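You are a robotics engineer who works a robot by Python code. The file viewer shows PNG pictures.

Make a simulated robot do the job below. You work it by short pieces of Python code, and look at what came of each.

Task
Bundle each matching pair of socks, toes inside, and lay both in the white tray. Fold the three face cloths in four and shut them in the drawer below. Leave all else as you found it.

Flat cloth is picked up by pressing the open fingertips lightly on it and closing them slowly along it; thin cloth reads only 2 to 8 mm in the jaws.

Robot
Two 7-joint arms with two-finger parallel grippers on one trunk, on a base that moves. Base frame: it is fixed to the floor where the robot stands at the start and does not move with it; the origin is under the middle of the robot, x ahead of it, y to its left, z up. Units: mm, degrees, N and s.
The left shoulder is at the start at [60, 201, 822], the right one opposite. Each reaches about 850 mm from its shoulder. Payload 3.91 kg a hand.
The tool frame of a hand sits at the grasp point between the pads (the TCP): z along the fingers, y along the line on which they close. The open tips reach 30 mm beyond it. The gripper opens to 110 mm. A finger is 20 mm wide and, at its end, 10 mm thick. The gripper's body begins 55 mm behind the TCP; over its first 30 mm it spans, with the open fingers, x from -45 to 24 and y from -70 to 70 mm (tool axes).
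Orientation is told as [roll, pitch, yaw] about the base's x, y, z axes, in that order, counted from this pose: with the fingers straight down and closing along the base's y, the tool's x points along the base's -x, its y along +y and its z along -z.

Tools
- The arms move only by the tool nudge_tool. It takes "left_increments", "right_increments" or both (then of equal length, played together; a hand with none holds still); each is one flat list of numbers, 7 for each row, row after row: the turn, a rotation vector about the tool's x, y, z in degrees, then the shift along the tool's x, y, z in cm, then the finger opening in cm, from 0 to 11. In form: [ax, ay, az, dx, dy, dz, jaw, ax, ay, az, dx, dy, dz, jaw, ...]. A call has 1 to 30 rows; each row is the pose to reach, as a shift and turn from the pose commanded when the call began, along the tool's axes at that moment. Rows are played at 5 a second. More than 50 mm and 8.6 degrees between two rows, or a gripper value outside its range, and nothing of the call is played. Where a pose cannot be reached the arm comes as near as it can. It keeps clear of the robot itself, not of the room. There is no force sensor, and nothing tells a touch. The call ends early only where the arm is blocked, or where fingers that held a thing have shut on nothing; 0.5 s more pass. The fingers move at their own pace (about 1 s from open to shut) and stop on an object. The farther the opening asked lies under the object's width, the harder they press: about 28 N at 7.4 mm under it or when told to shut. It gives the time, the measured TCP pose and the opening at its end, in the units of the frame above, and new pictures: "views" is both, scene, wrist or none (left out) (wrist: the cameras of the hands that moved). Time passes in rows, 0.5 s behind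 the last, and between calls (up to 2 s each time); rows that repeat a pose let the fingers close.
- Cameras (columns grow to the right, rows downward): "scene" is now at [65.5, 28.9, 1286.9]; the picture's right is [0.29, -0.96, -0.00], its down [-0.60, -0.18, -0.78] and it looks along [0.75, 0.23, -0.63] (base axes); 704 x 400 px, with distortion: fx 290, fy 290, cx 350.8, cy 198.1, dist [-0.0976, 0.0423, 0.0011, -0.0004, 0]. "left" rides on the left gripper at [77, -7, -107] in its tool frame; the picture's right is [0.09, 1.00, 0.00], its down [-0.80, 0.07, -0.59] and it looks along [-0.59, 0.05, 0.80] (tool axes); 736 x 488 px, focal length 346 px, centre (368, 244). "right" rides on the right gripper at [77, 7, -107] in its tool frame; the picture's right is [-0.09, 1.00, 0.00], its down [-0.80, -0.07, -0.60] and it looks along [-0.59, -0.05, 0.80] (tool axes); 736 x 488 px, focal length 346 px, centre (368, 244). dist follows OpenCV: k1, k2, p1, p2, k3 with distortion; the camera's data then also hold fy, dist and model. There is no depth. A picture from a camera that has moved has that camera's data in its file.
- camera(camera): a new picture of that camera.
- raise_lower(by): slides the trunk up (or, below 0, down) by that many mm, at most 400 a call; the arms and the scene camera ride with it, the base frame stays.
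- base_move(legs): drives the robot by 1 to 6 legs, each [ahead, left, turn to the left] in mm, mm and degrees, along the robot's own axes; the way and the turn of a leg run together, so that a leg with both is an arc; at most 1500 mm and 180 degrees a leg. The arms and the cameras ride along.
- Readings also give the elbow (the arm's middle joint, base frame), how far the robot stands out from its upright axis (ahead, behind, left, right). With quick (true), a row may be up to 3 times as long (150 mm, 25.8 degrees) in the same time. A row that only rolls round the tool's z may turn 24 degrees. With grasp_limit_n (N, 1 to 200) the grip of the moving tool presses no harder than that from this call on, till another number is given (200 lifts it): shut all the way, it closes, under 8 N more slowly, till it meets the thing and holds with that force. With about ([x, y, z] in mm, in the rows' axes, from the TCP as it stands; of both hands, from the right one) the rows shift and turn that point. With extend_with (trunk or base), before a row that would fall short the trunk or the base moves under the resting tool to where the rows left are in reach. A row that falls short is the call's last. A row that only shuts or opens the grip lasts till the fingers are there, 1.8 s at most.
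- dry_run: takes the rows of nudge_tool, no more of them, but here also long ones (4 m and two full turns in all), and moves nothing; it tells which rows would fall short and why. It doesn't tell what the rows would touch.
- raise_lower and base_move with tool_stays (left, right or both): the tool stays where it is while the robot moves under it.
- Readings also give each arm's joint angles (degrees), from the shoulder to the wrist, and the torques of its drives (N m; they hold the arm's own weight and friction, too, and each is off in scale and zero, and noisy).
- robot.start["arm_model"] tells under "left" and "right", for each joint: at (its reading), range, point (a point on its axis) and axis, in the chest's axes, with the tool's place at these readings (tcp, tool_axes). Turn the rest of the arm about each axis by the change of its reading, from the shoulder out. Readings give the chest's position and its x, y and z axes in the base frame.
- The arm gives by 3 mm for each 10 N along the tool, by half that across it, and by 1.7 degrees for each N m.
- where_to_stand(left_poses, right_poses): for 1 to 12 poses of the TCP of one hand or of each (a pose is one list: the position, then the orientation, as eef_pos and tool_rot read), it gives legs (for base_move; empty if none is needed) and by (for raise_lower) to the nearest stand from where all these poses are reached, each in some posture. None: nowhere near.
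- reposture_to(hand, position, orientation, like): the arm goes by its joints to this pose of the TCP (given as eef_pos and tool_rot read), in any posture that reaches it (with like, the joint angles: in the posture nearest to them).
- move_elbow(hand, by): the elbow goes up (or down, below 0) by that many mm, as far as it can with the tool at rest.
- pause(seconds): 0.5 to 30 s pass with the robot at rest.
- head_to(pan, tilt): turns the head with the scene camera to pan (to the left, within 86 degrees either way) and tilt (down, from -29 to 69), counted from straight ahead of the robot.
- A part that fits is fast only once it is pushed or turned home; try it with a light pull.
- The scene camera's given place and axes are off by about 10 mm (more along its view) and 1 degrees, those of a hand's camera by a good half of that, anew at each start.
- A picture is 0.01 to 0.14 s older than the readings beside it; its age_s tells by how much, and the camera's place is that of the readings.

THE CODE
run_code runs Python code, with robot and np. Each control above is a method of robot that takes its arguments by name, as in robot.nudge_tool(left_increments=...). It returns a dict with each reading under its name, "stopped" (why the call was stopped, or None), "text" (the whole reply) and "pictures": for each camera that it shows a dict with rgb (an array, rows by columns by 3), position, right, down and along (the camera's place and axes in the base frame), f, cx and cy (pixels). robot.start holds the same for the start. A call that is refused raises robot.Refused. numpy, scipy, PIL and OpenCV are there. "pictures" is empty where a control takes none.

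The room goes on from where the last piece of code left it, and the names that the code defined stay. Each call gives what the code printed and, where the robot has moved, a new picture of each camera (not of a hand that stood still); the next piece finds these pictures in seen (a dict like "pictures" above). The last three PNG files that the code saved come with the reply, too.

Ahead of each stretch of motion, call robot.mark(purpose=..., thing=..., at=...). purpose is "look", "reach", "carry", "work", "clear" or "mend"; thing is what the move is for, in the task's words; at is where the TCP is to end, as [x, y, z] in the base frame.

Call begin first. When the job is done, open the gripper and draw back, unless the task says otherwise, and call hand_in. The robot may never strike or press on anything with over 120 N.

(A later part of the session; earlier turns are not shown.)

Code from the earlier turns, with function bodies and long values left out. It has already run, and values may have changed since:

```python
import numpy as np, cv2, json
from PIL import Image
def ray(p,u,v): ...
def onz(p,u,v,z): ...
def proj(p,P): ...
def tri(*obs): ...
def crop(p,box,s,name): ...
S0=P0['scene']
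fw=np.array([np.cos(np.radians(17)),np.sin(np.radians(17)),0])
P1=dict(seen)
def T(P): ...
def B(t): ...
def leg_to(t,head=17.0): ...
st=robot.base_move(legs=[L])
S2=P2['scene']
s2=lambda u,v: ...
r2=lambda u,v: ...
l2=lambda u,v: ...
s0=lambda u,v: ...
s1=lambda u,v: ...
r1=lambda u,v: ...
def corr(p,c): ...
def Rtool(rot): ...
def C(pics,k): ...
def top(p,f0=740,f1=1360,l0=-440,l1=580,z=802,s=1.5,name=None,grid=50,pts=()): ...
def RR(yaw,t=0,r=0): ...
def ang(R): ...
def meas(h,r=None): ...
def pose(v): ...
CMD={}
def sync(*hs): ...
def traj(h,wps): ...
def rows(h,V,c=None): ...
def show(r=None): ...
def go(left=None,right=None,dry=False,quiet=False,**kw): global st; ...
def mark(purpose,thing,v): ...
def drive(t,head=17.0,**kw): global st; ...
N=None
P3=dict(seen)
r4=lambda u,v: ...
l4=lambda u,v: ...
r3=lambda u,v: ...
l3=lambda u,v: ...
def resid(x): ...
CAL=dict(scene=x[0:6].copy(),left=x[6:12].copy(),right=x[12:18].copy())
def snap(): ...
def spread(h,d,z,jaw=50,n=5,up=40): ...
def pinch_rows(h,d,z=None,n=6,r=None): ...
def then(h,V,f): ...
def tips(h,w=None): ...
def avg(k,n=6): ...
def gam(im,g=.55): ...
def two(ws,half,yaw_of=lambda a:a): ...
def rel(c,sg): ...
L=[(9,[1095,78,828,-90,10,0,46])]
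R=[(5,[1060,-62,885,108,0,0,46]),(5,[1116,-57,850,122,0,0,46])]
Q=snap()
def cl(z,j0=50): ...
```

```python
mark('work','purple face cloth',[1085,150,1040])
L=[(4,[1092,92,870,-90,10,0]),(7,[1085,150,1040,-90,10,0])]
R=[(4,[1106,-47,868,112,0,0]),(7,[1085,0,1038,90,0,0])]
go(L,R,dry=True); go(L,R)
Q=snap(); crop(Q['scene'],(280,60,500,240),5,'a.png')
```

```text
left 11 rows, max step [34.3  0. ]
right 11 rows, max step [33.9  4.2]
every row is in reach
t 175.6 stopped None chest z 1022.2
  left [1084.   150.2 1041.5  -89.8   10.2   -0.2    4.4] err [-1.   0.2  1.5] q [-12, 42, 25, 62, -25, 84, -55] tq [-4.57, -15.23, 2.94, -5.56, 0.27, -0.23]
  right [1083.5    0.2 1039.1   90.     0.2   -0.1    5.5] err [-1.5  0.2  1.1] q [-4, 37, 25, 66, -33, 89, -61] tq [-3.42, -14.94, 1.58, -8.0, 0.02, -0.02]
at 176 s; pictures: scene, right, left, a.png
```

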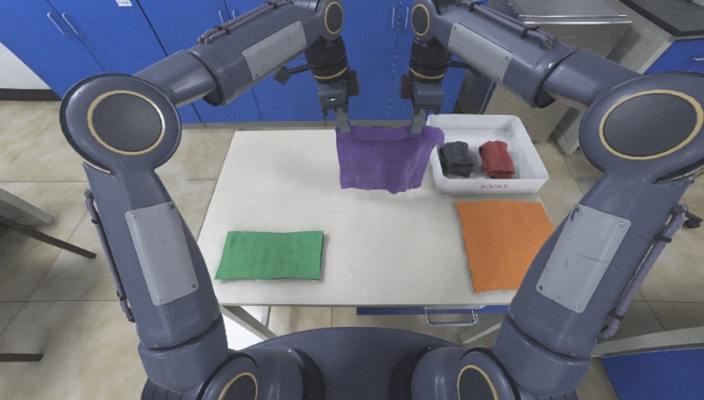

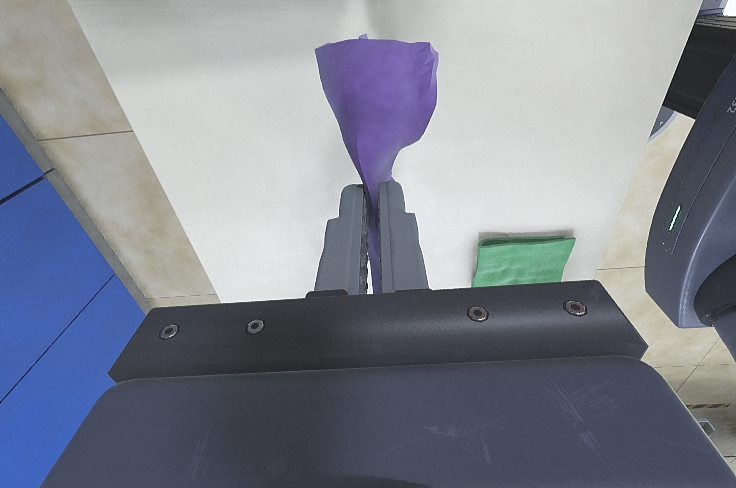

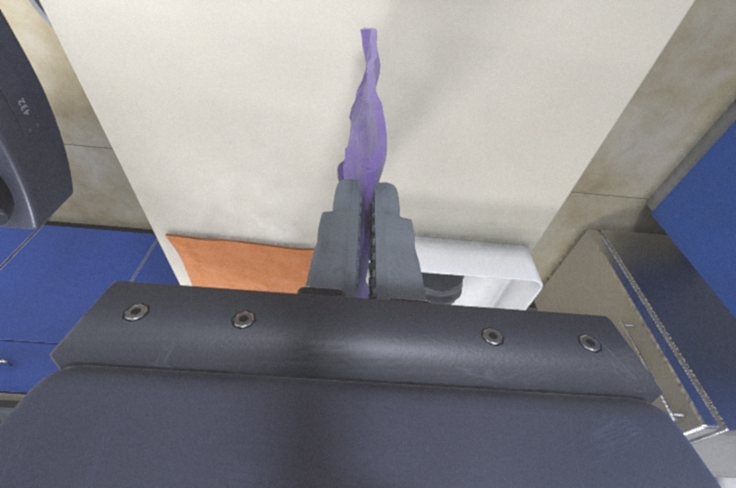

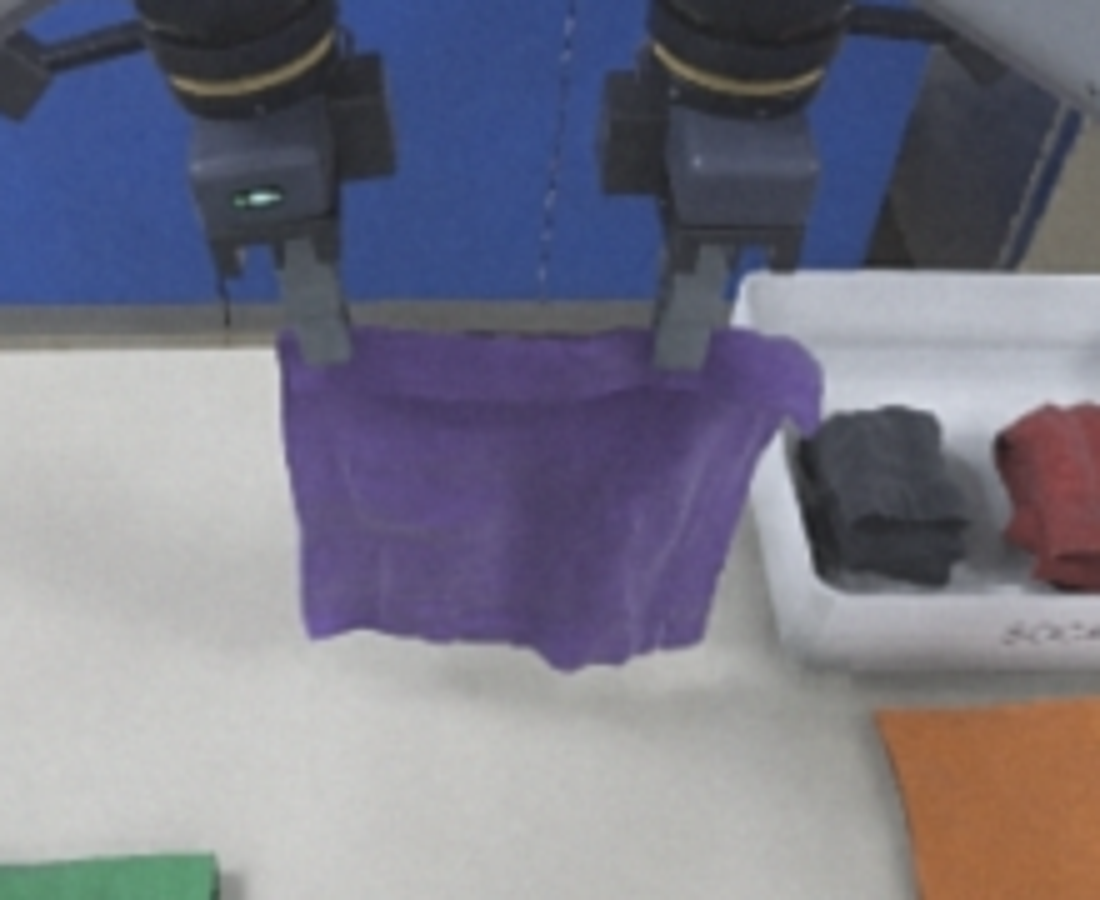

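```python
mark('work','purple face cloth',[862,160,808])
ws=[(3,1082,0,996,8),(4,1015,-8,938,14),(4,935,-18,872,12),(3,880,-16,838,5),(4,862,14,806,0)]
L=[(n,[f,152+l,z+1.7,-90,10,r]) for n,f,l,z,r in ws]; R=[(n,[f,0+l,z,90,0,-r]) for n,f,l,z,r in ws]
go(L,R,dry=True); go(L,R)
Q=snap(); top(Q['scene'],780,1130,-160,240,z=805,s=2.5,grid=20,name='a.png');None
```

```text
left 18 rows, max step [26.9  3.4]
right 18 rows, max step [26.9  3.4]
every row is in reach
t 180.8 stopped None chest z 1021.9
  left [860.6 166.  808.6 -89.9  10.1   0.2   4.3] err [-1.4  0.   0.9] q [-13, 36, 14, 128, -43, 26, -25] tq [-2.67, -10.18, 1.46, -2.19, 0.11, 0.15]
  right [861.2  13.4 807.3  89.8  -0.   -0.2   5.5] err [-0.8 -0.6  1.3] q [-4, 33, 17, 131, -53, 37, -22] tq [-2.34, -9.85, 0.43, -4.26, -0.08, 0.25]
at 181 s; pictures: scene, right, left, a.png
```

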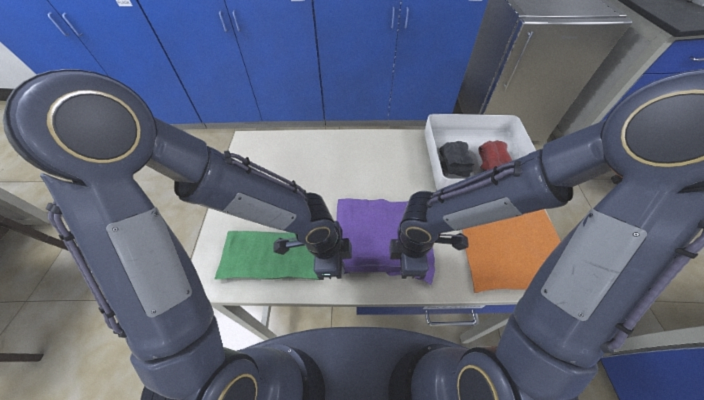

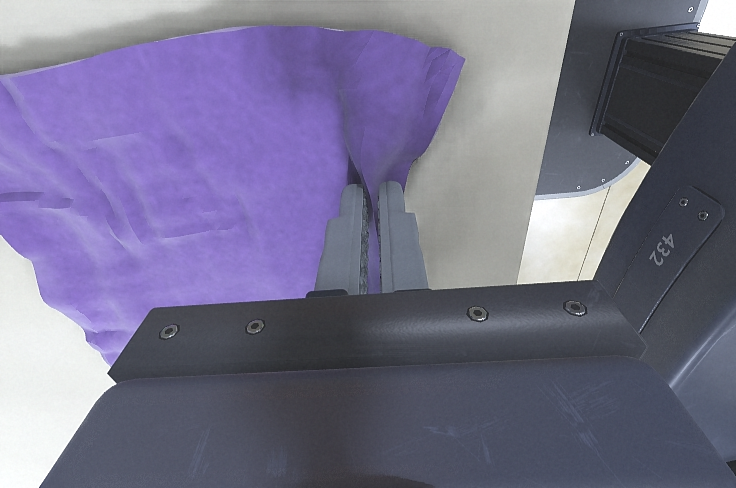

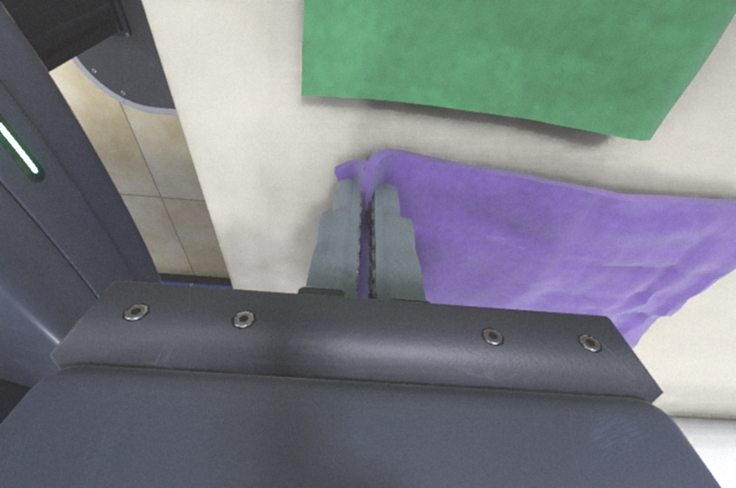

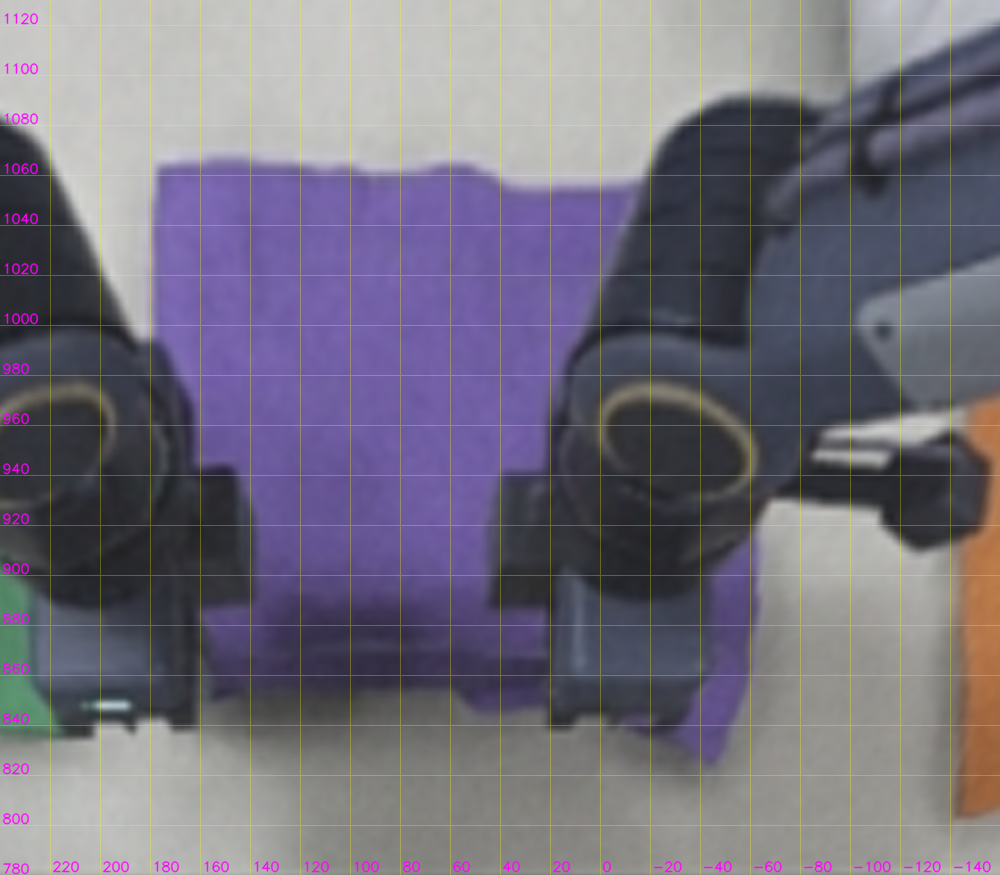

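```python
mark('clear','purple face cloth',[940,138,860])
VL=spread('left',(-21,0),803.6,jaw=48,up=25); VR=spread('right',(-21,0),801.8,jaw=48,up=25)
VL=then('left',VL,lambda:traj('left',[(3,[880,156,862,-90,5,0,50]),(4,[938,140,856,-90,0,0,50])]))
VR=then('right',VR,lambda:traj('right',[(3,[880,-2,862,90,0,0,50]),(4,[932,-22,856,90,0,0,50])]))
go(VL,VR)
Q=snap()
Image.fromarray(np.hstack([top(Q[h],790,1090,-100,210,z=805,s=2.5,grid=20,pts=tips(h)) for h in ('left','right')])).save('a.png')
top(Q['scene'],780,1130,-160,240,z=805,s=2,grid=20,name='b.png');None
```

```text
t 185.4 stopped None chest z 1022.3
  left [936.7 140.3 857.  -89.9   0.1  -0.2  51. ] err [-1.3  0.3  1. ] q [-17, 41, 19, 107, -38, 52, -29] tq [-3.48, -12.71, 2.84, -4.16, 0.11, -0.01]
  right [930.8 -22.6 856.7  90.    0.2  -0.2  51.1] err [-1.2 -0.6  0.7] q [6, 28, 22, 118, -41, 49, -45] tq [-3.08, -11.07, 1.7, -5.58, 0.04, -0.04]
at 185 s; pictures: scene, right, left, a.png, b.png
```

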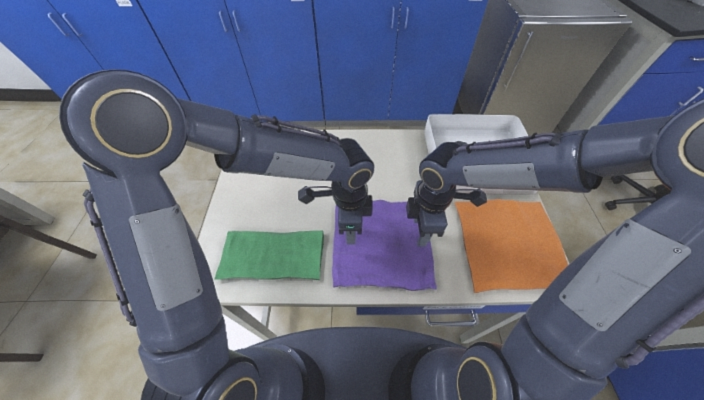

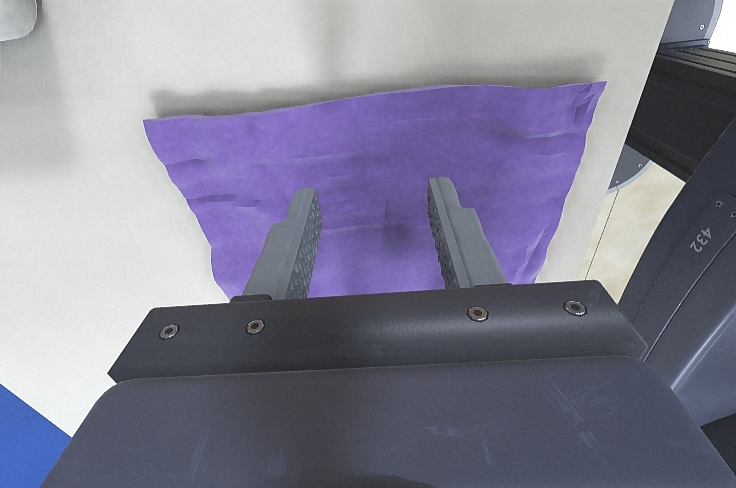

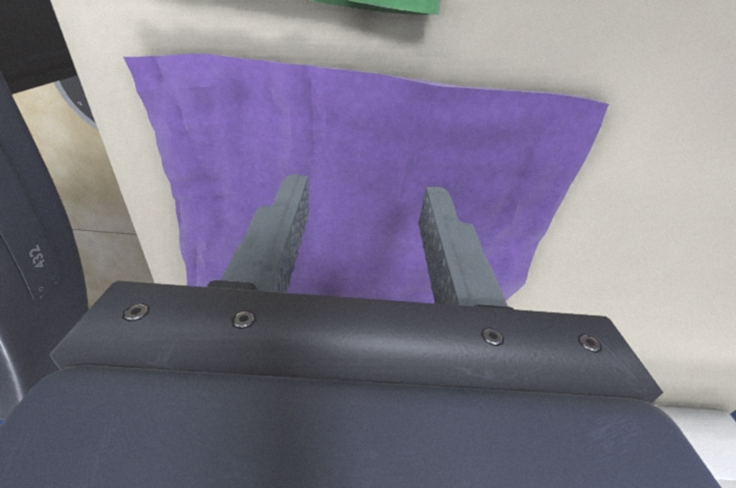

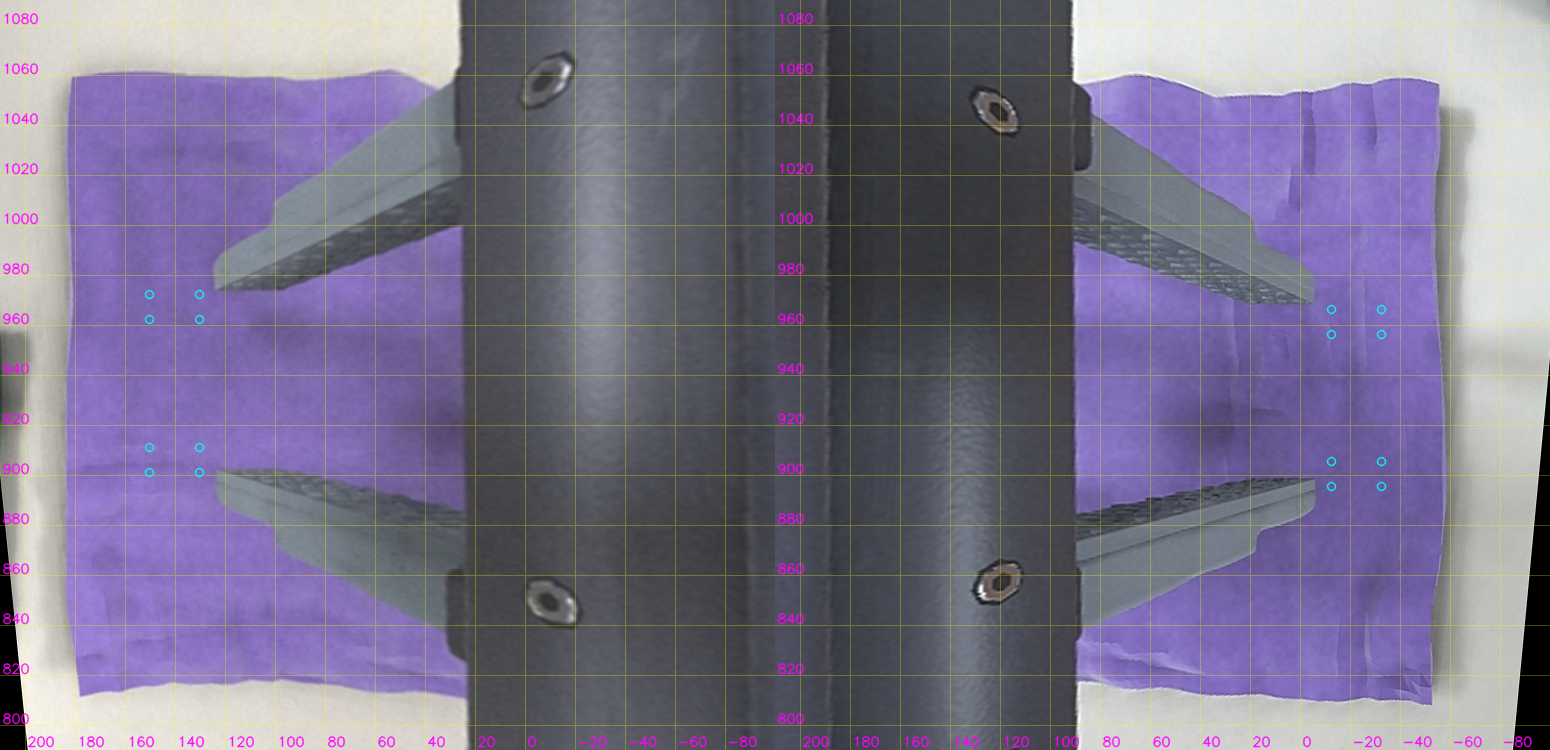

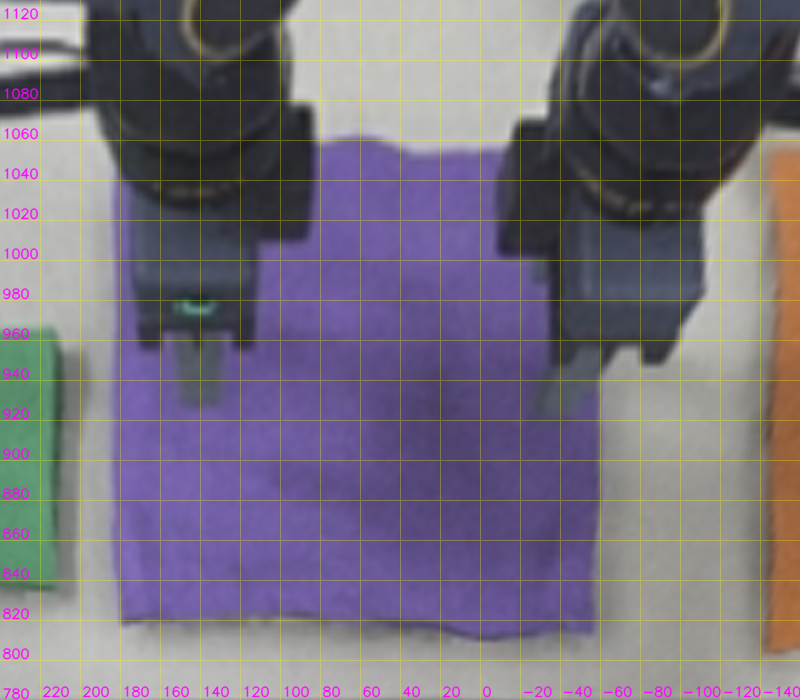

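```python
mark('reach','purple face cloth',[937,142,803])
go([(6,[938,142,799.5,-91,0,0]),(1,[])]+cl(799.8),[(6,[934,-16.5,799.3,89,0,0]),(1,[])]+cl(799.6))
if min(st['left_opening'],st['right_opening'])>4.5:
    mark('work','purple face cloth',[850,125,925])
    L,R=two([(5,930,60,895,-1.3,2),(6,838,46,924,0,25)],79.2)
    go(L,R)
```

```text
t 193.2 stopped None chest z 1022.4
  left [937.1 142.1 803.5 -91.    0.2   0.1   7. ] err [-0.9  0.1  3.7] q [-17, 48, 15, 108, -43, 44, -26] tq [-2.59, -10.81, 1.7, -2.05, -0.04, 0.02]
  right [933.8 -15.8 803.4  89.3  -0.1  -0.4   7.2] err [-0.2  0.7  3.8] q [3, 36, 16, 118, -49, 41, -37] tq [-2.44, -8.61, -0.01, -3.24, -0.02, 0.07]
t 195.9 stopped None chest z 1022.3
  left [837.  125.5 924.8 -90.2  -0.2 -24.9   4. ] err [-1.   0.3  0.8] q [-15, 39, 28, 103, -15, 75, -36] tq [-3.09, -11.67, 3.03, -4.24, 0.57, 0.38]
  right [837.3 -33.5 924.4  89.8  -0.1  25.    4. ] err [-0.7 -0.3  0.7] q [8, 23, 26, 114, -20, 77, -57] tq [-2.32, -8.87, 1.51, -6.48, 0.27, 0.45]
at 196 s; pictures: scene, right, left
```

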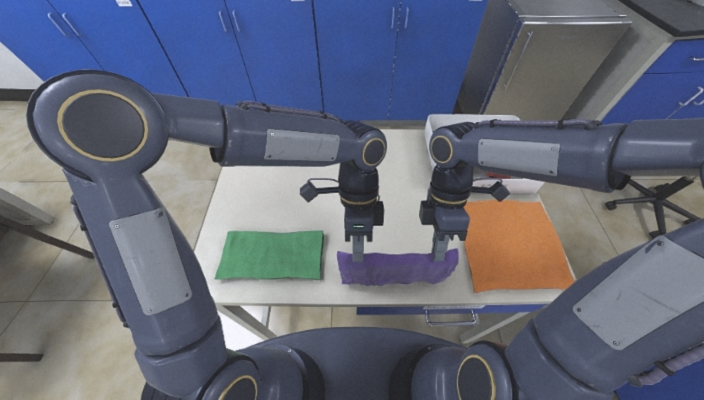

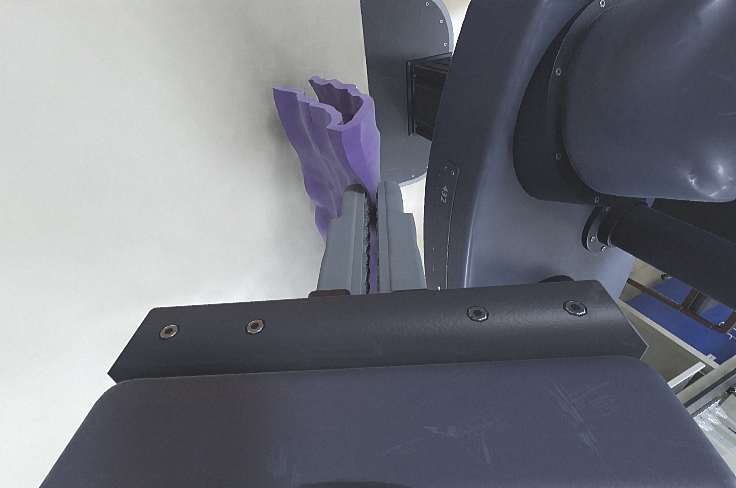

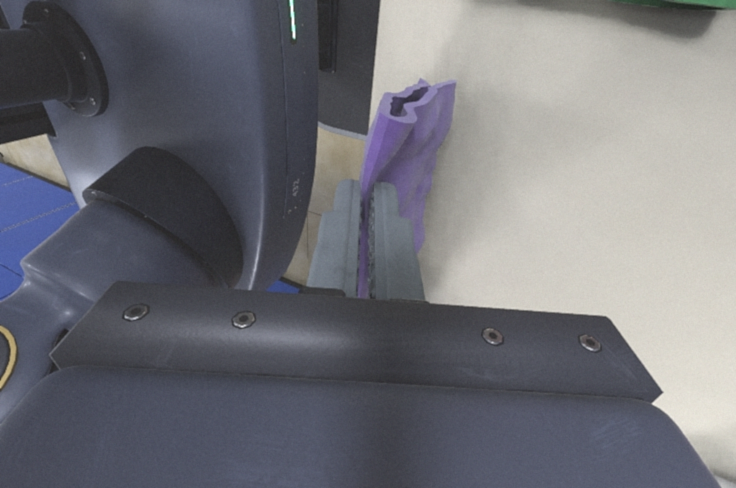

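```python
mark('work','purple face cloth',[955,125,813])
L,R=two([(3,860,46,898,0,30),(3,902,46,860,0,35),(3,940,46,826,0,40),(2,955,46,812.5,0,42)],79.2)
go(L,R)
```

```text
t 198.7 stopped None chest z 1021.9
  left [953.8 125.5 813.2 -90.   -0.1 -41.9   4. ] err [-1.2  0.3  0.7] q [-9, 71, 21, 66, -17, 92, -51] tq [-5.57, -17.29, 3.39, -3.04, 0.55, 0.48]
  right [953.4 -33.7 813.   89.9   0.1  42.    4. ] err [-1.6 -0.5  0.8] q [8, 60, 19, 77, -25, 92, -64] tq [-4.22, -17.01, 1.86, -4.51, 0.31, 0.41]
at 199 s; pictures: scene, right, left
```

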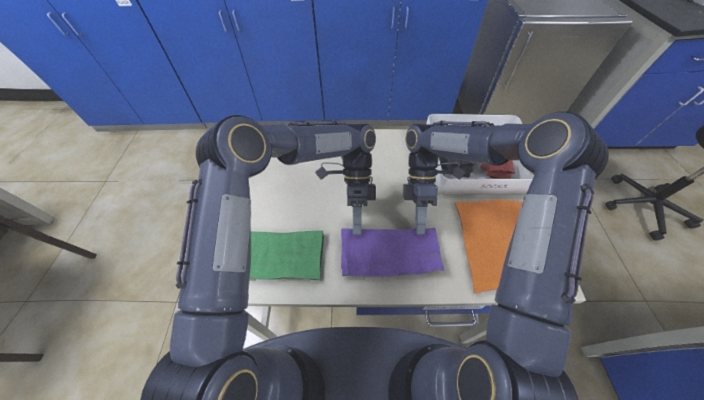

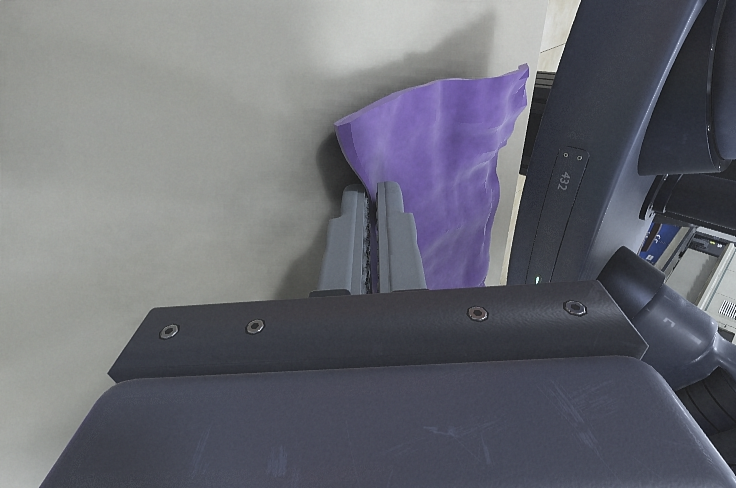

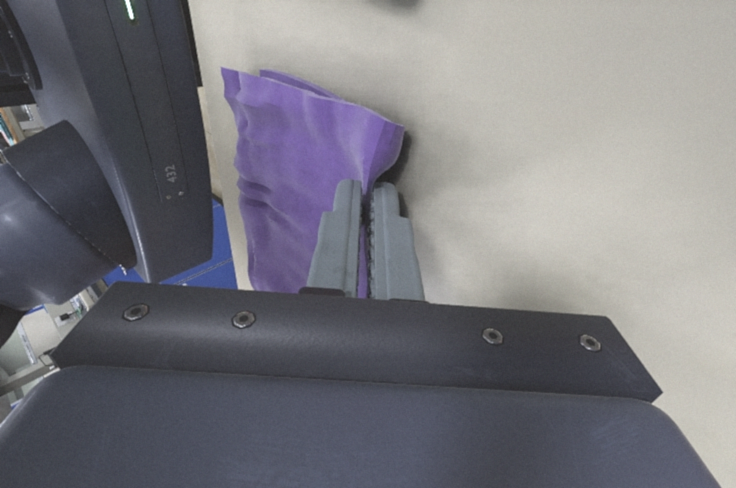

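```python
Q=snap(); Sa=avg('scene')
crop(Sa,(330,215,460,295),10,'a.png'); crop(Q['right'],(290,0,560,300),3,'b.png'); crop(Q['left'],(190,40,440,300),3,'c.png')
```

```text
at 199 s; pictures: a.png, b.png, c.png
```

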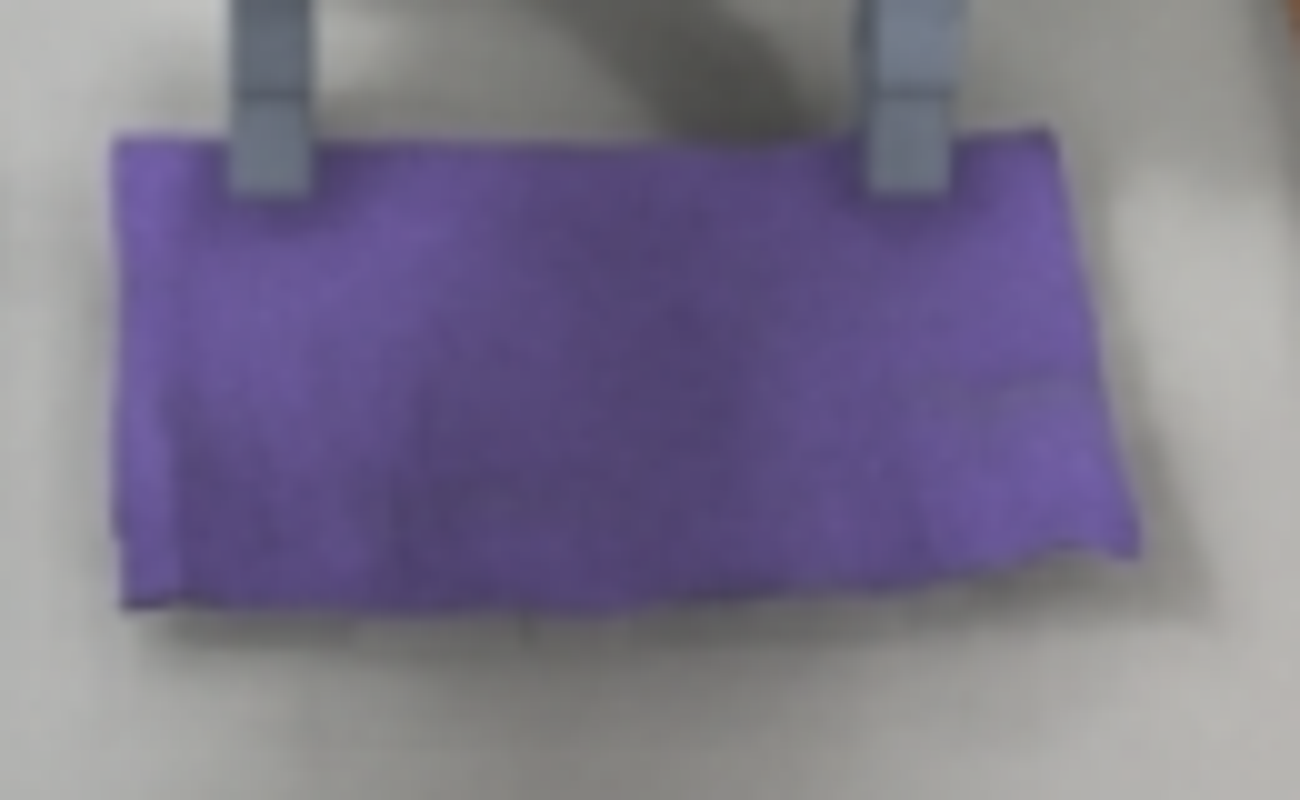

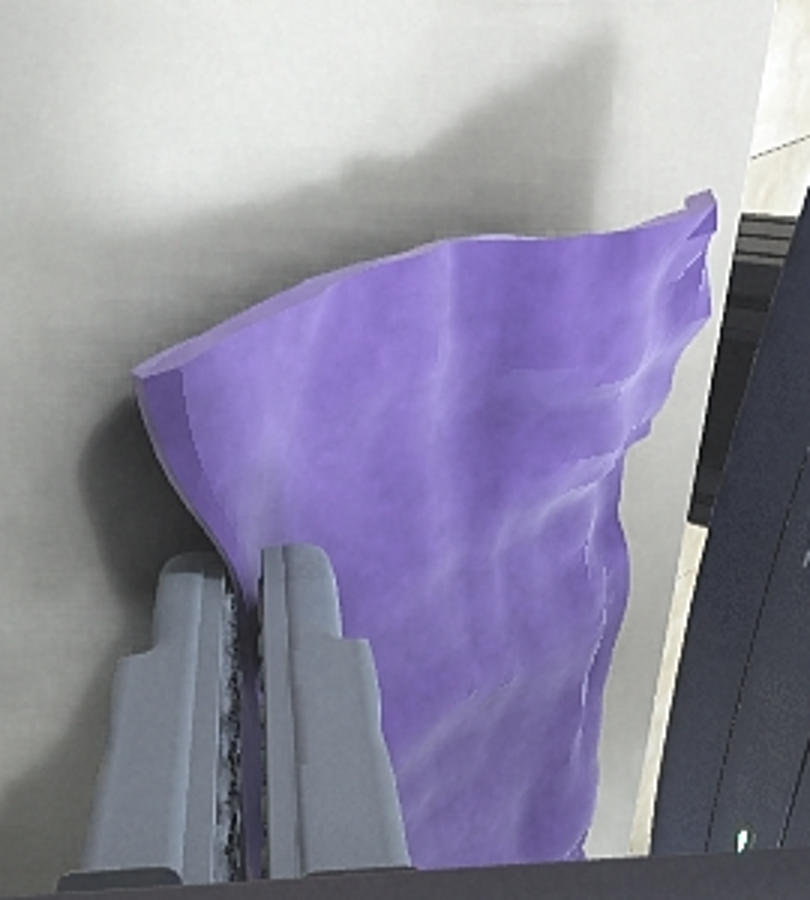

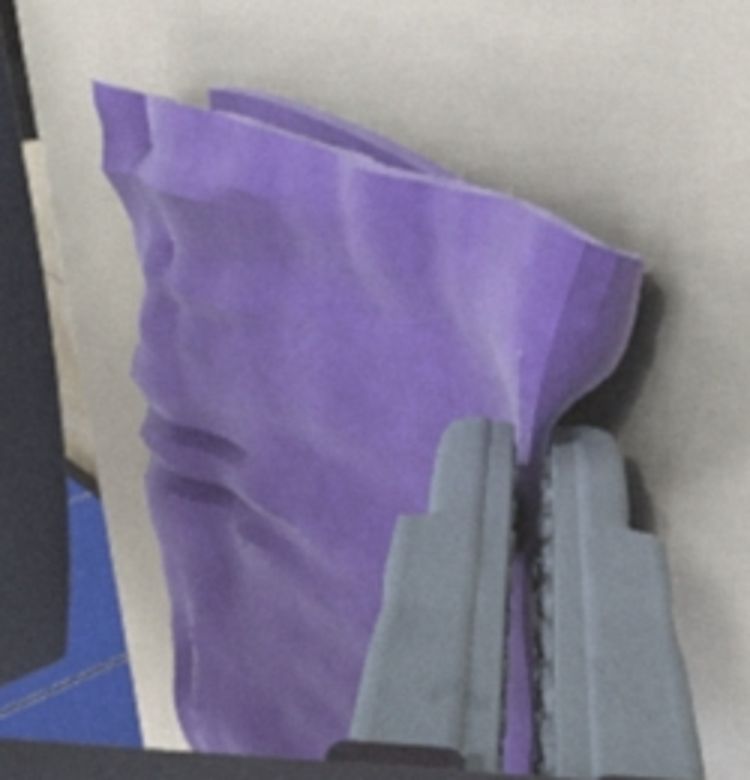

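```python
mark('mend','purple face cloth',[755,125,878])
L,R=two([(4,890,46,905,0,38),(5,775,46,928,0,36),(4,755,46,878,0,38)],79.2)
r=go(L,R,dry=True)
if 'every row' in r['text']: go(L,R)
```

```text
left 13 rows, max step [38.5  1.3]
right 13 rows, max step [38.5  1.3]
every row is in reach
t 201.7 stopped None chest z 1022.0
  left [753.5 125.  878.7 -90.1  -0.1 -37.9   4. ] err [-1.5 -0.2  0.7] q [-13, 46, 28, 113, -9, 67, -35] tq [-2.73, -12.03, 3.05, -2.93, 0.7, 0.33]
  right [753.4 -34.  878.5  90.    0.2  37.9   4. ] err [-1.6 -0.8  0.8] q [10, 28, 24, 126, -18, 72, -56] tq [-2.29, -9.79, 1.3, -4.22, 0.5, 0.45]
at 202 s; pictures: scene, right, left
```

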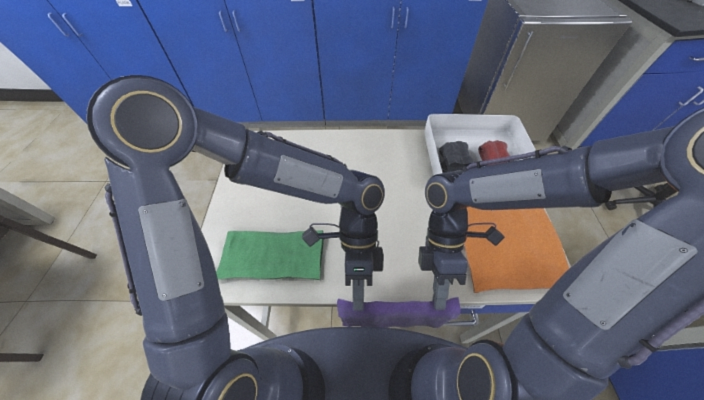

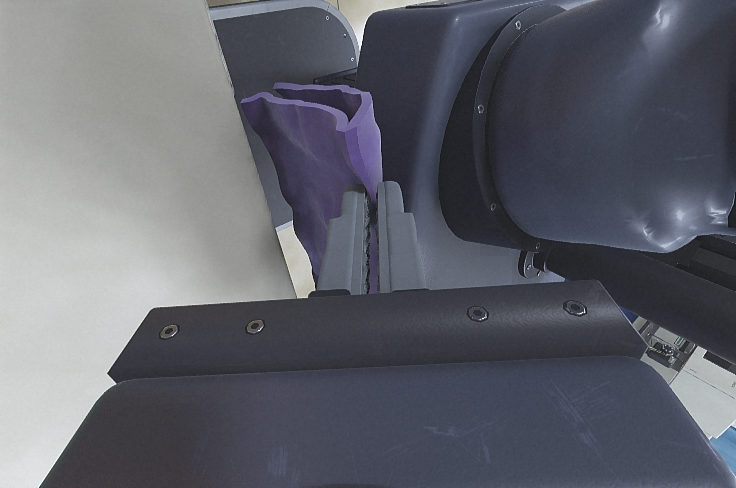

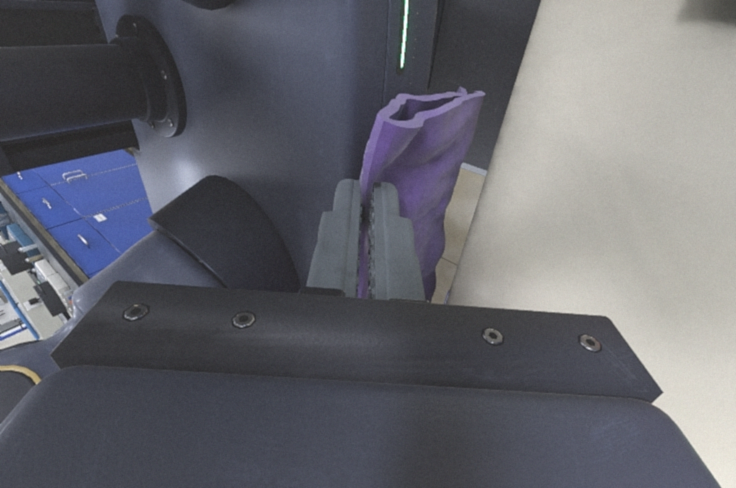

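```python
mark('mend','purple face cloth',[948,125,813])
L,R=two([(3,785,46,845,0,40),(4,860,46,824,0,42),(5,948,46,812.5,0,42)],79.2)
go(L,R)
```

```text
t 204.6 stopped None chest z 1021.6
  left [947.1 125.  813.5 -90.2  -0.1 -41.7   3.9] err [-0.9 -0.2  1. ] q [-9, 70, 20, 68, -17, 91, -51] tq [-5.52, -17.56, 3.21, -3.21, 0.47, 0.53]
  right [946.4 -33.6 812.8  89.9   0.1  41.7   4. ] err [-1.6 -0.4  0.6] q [8, 59, 18, 80, -25, 91, -64] tq [-4.21, -16.51, 2.06, -4.63, 0.32, 0.42]
at 205 s; pictures: scene, right, left
```

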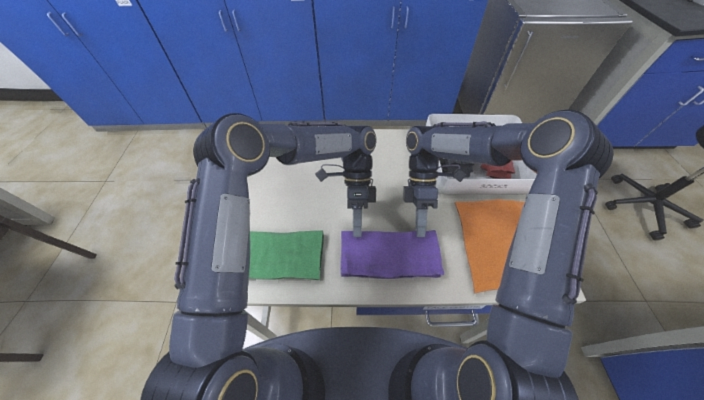

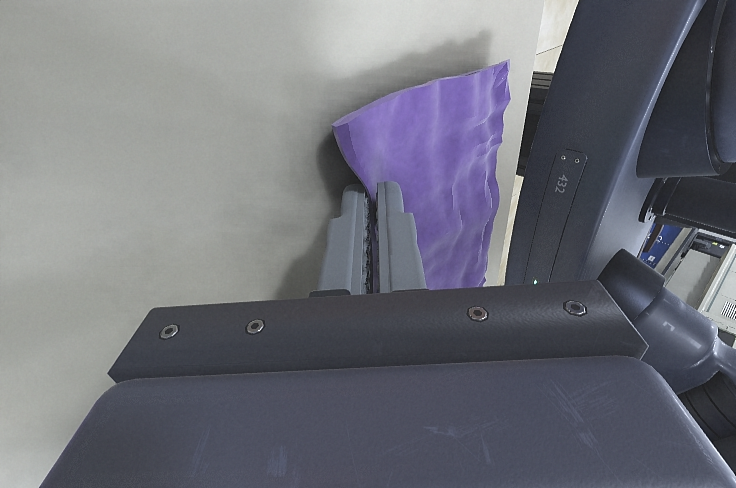

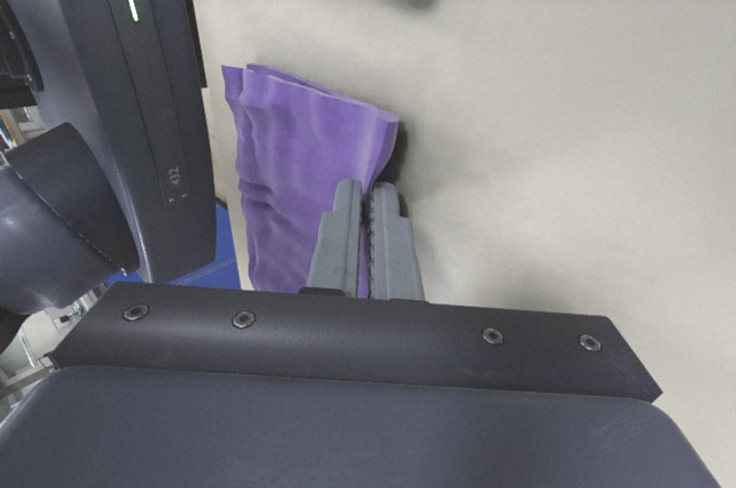

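```python
mark('clear','purple face cloth',[1010,130,900])
def rel2(c,sg):
    f,l,z=c[:3]
    return [(2,[f-7,l,z+7.5,N,N,N,28]),(1,[]),(3,[f+34,l,z+13,N,N,sg*38,28]),(4,[f+48,l,z+60,N,N,sg*16,40]),(3,[f+44,l,z+100,N,N,0,50])]
go(rel2(CMD['left'],-1),rel2(CMD['right'],1))
Q=snap(); Sa=avg('scene')
crop(S0,(300,175,500,225),7,'a.png'); crop(S2,(370,255,590,305),7,'b.png'); crop(P1['left'],(200,230,400,300),7,'c.png')
```

```text
t 207.9 stopped None chest z 1021.6
  left [990.9 125.3 913.2 -90.   -0.    0.1  51.2] err [-1.1  0.1  0.7] q [-19, 42, 18, 91, -32, 64, -38] tq [-4.08, -13.0, 2.92, -5.44, 0.17, 0.06]
  right [990.6 -33.2 913.2  89.9  -0.1   0.   51. ] err [-1.4 -0.   1. ] q [5, 28, 22, 102, -34, 62, -56] tq [-3.37, -11.47, 2.21, -7.12, 0.04, -0.01]
at 208 s; pictures: scene, right, left, a.png, b.png, c.png
```

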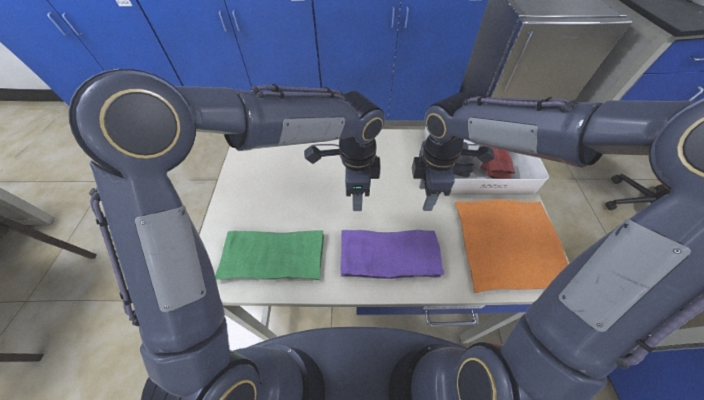

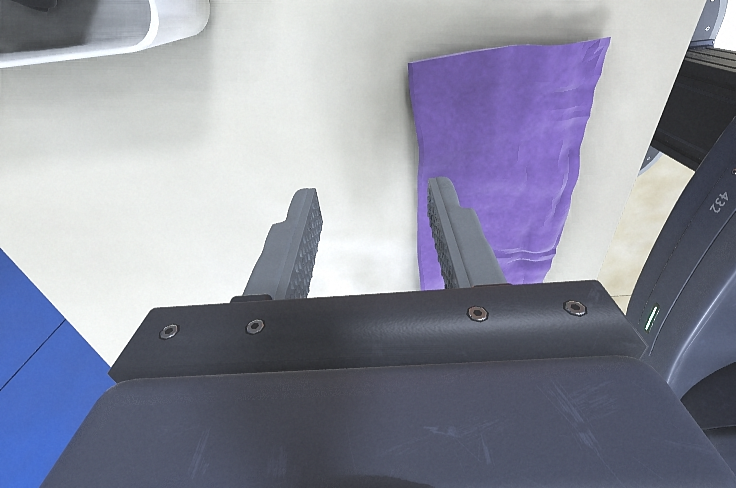

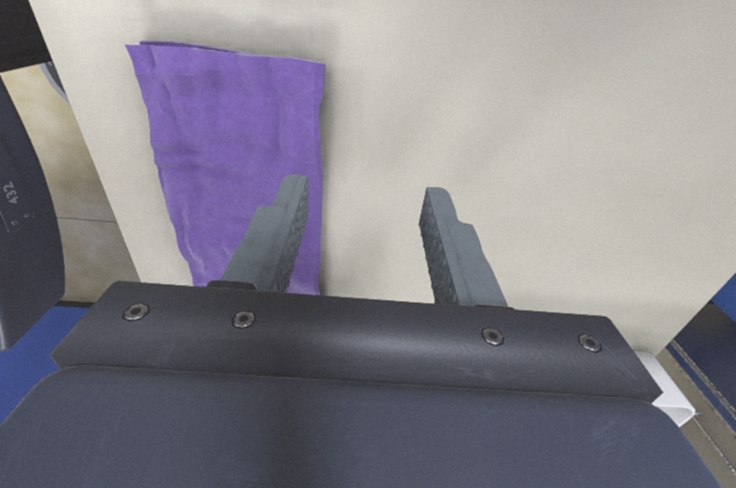

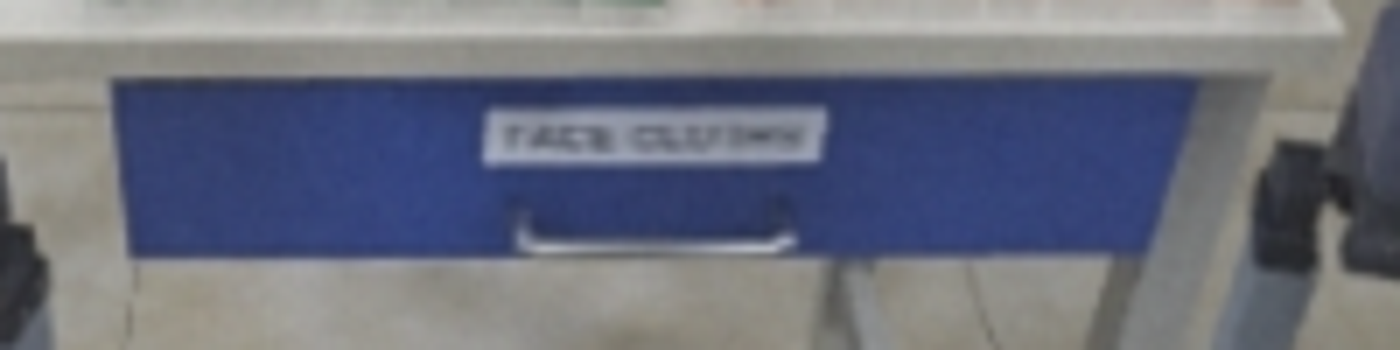

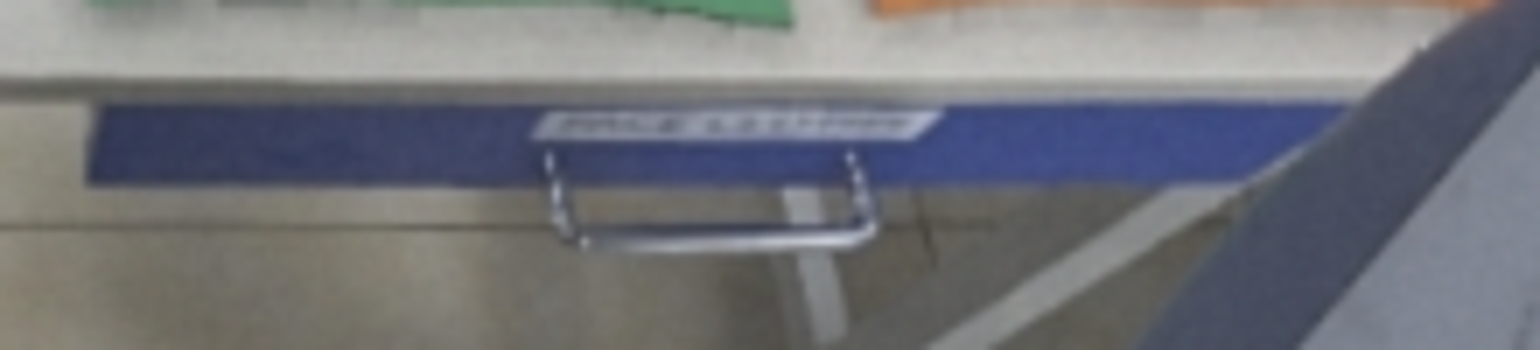

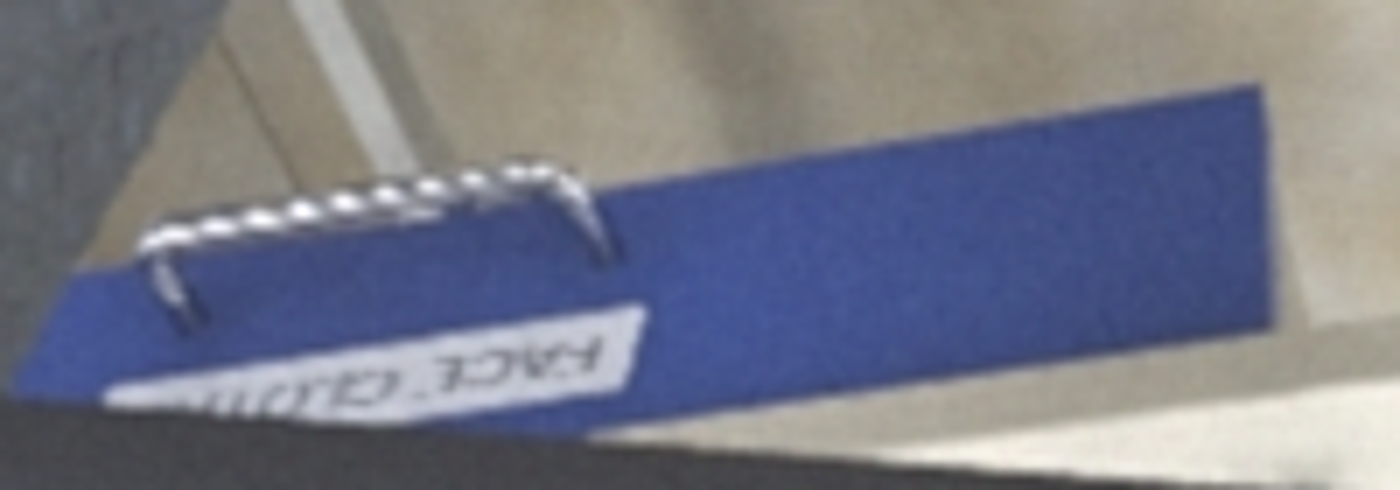

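```python
cS0=corr(S0,CAL['scene']); cS2=corr(S2,CAL['scene']); cL1=C(P1,'left'); cR1=C(P1,'right')
a=lambda u,v:(cS0,300+u/7-.5,175+v/7-.5); b=lambda u,v:(cS2,370+u/7-.5,255+v/7-.5); c=lambda u,v:(cL1,200+u/7-.5,230+v/7-.5)
for n,o in dict(BL=[a(130,258),b(86,186),c(1262,84)],rootL=[a(522,203),b(548,150),c(610,262)],rootR=[a(780,203),b(848,148),c(195,328)],barMid=[a(660,246),b(720,240),c(350,202)],lab=[a(483,164),b(530,141),c(648,305)]).items():
    X,e=tri(*o); print(n,T(X),e)
def onf(p,u,v,f):
    o,d=ray(p,u,v); return T(o+d*(f-o@fw)/(d@fw))
print([onf(*a(*uv),790) for uv in [(110,80),(130,258),(1198,76),(1148,253)]])
print([onf(*a(*uv),778) for uv in [(110,80),(110,38),(1343,33)]])
top(Sa,780,1090,-420,490,z=806,s=1.7,grid=20,name='a.png');None
```

```text
BL [788.2 127.2 665.1] [0.7, 0.8, 1.3]
rootL [794.6 -53.9 692.4] [0.9, 1.1, 1.8]
rootR [ 794.3 -173.4  693.9] [1.2, 1.7, 2.3]
barMid [ 757.  -112.4  698.8] [1.0, 0.7, 1.5]
lab [787.3 -35.9 721.9] [0.9, 1.4, 1.2]
[array([790. , 128.1, 767.2]), array([790. , 127.7, 664.4]), array([ 790. , -347.1,  768.9]), array([ 790. , -348.7,  666.4])]
[array([778., 126., 776.]), array([778. , 124.1, 797.9]), array([ 778. , -398.8,  800.5])]
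at 208 s; pictures: a.png
```

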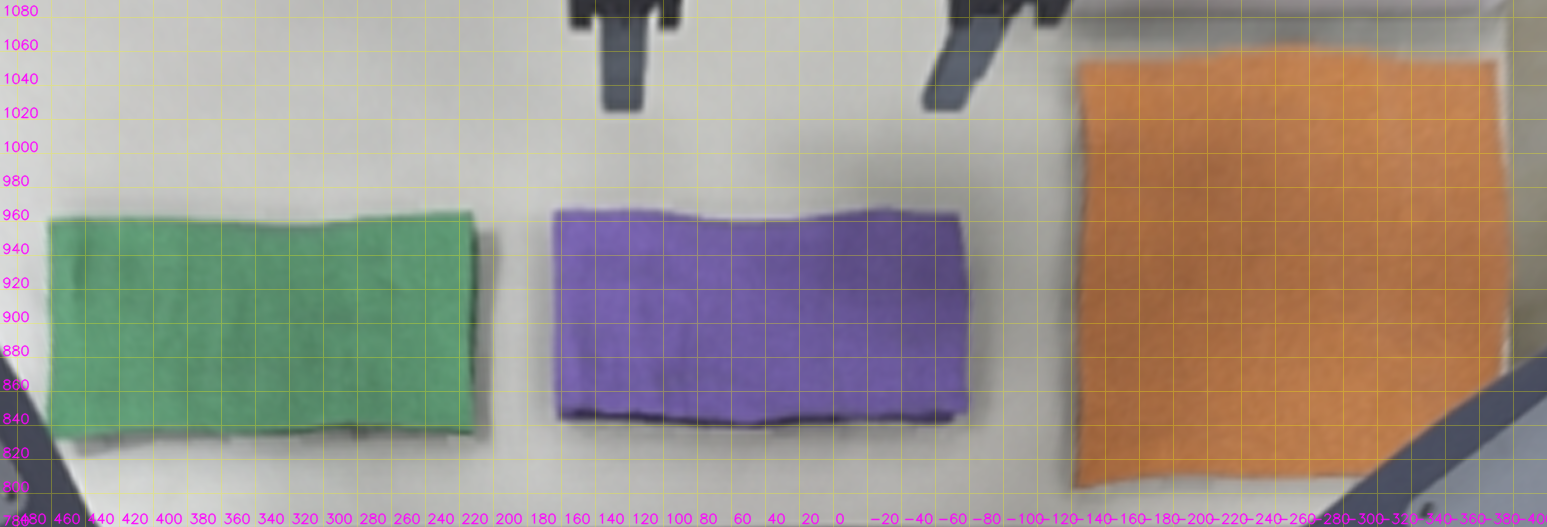

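```python
mark('reach','orange face cloth',[848,-60,913])
drive((400,-65))
Sa=avg('scene'); top(Sa,760,1110,-430,-80,z=804,s=2.5,grid=20,name='a.png');None
```

```text
base [401.5 -61.9  16.6] None
t 210.0 stopped None chest z 1021.6
  left [848.8 -71.9 913.3 -90.3  -0.    0.1  51.2] err [0. 0. 0.] q [-19, 42, 18, 91, -32, 64, -38] tq [-4.05, -14.0, 2.79, -5.01, 0.02, -0.13]
  right [ 847.9 -230.4  913.2   89.7   -0.1    0.    51. ] err [0. 0. 0.] q [5, 28, 22, 102, -34, 62, -56] tq [-3.23, -11.6, 1.68, -6.68, -0.01, -0.09]
at 210 s; pictures: scene, right, left, a.png
```

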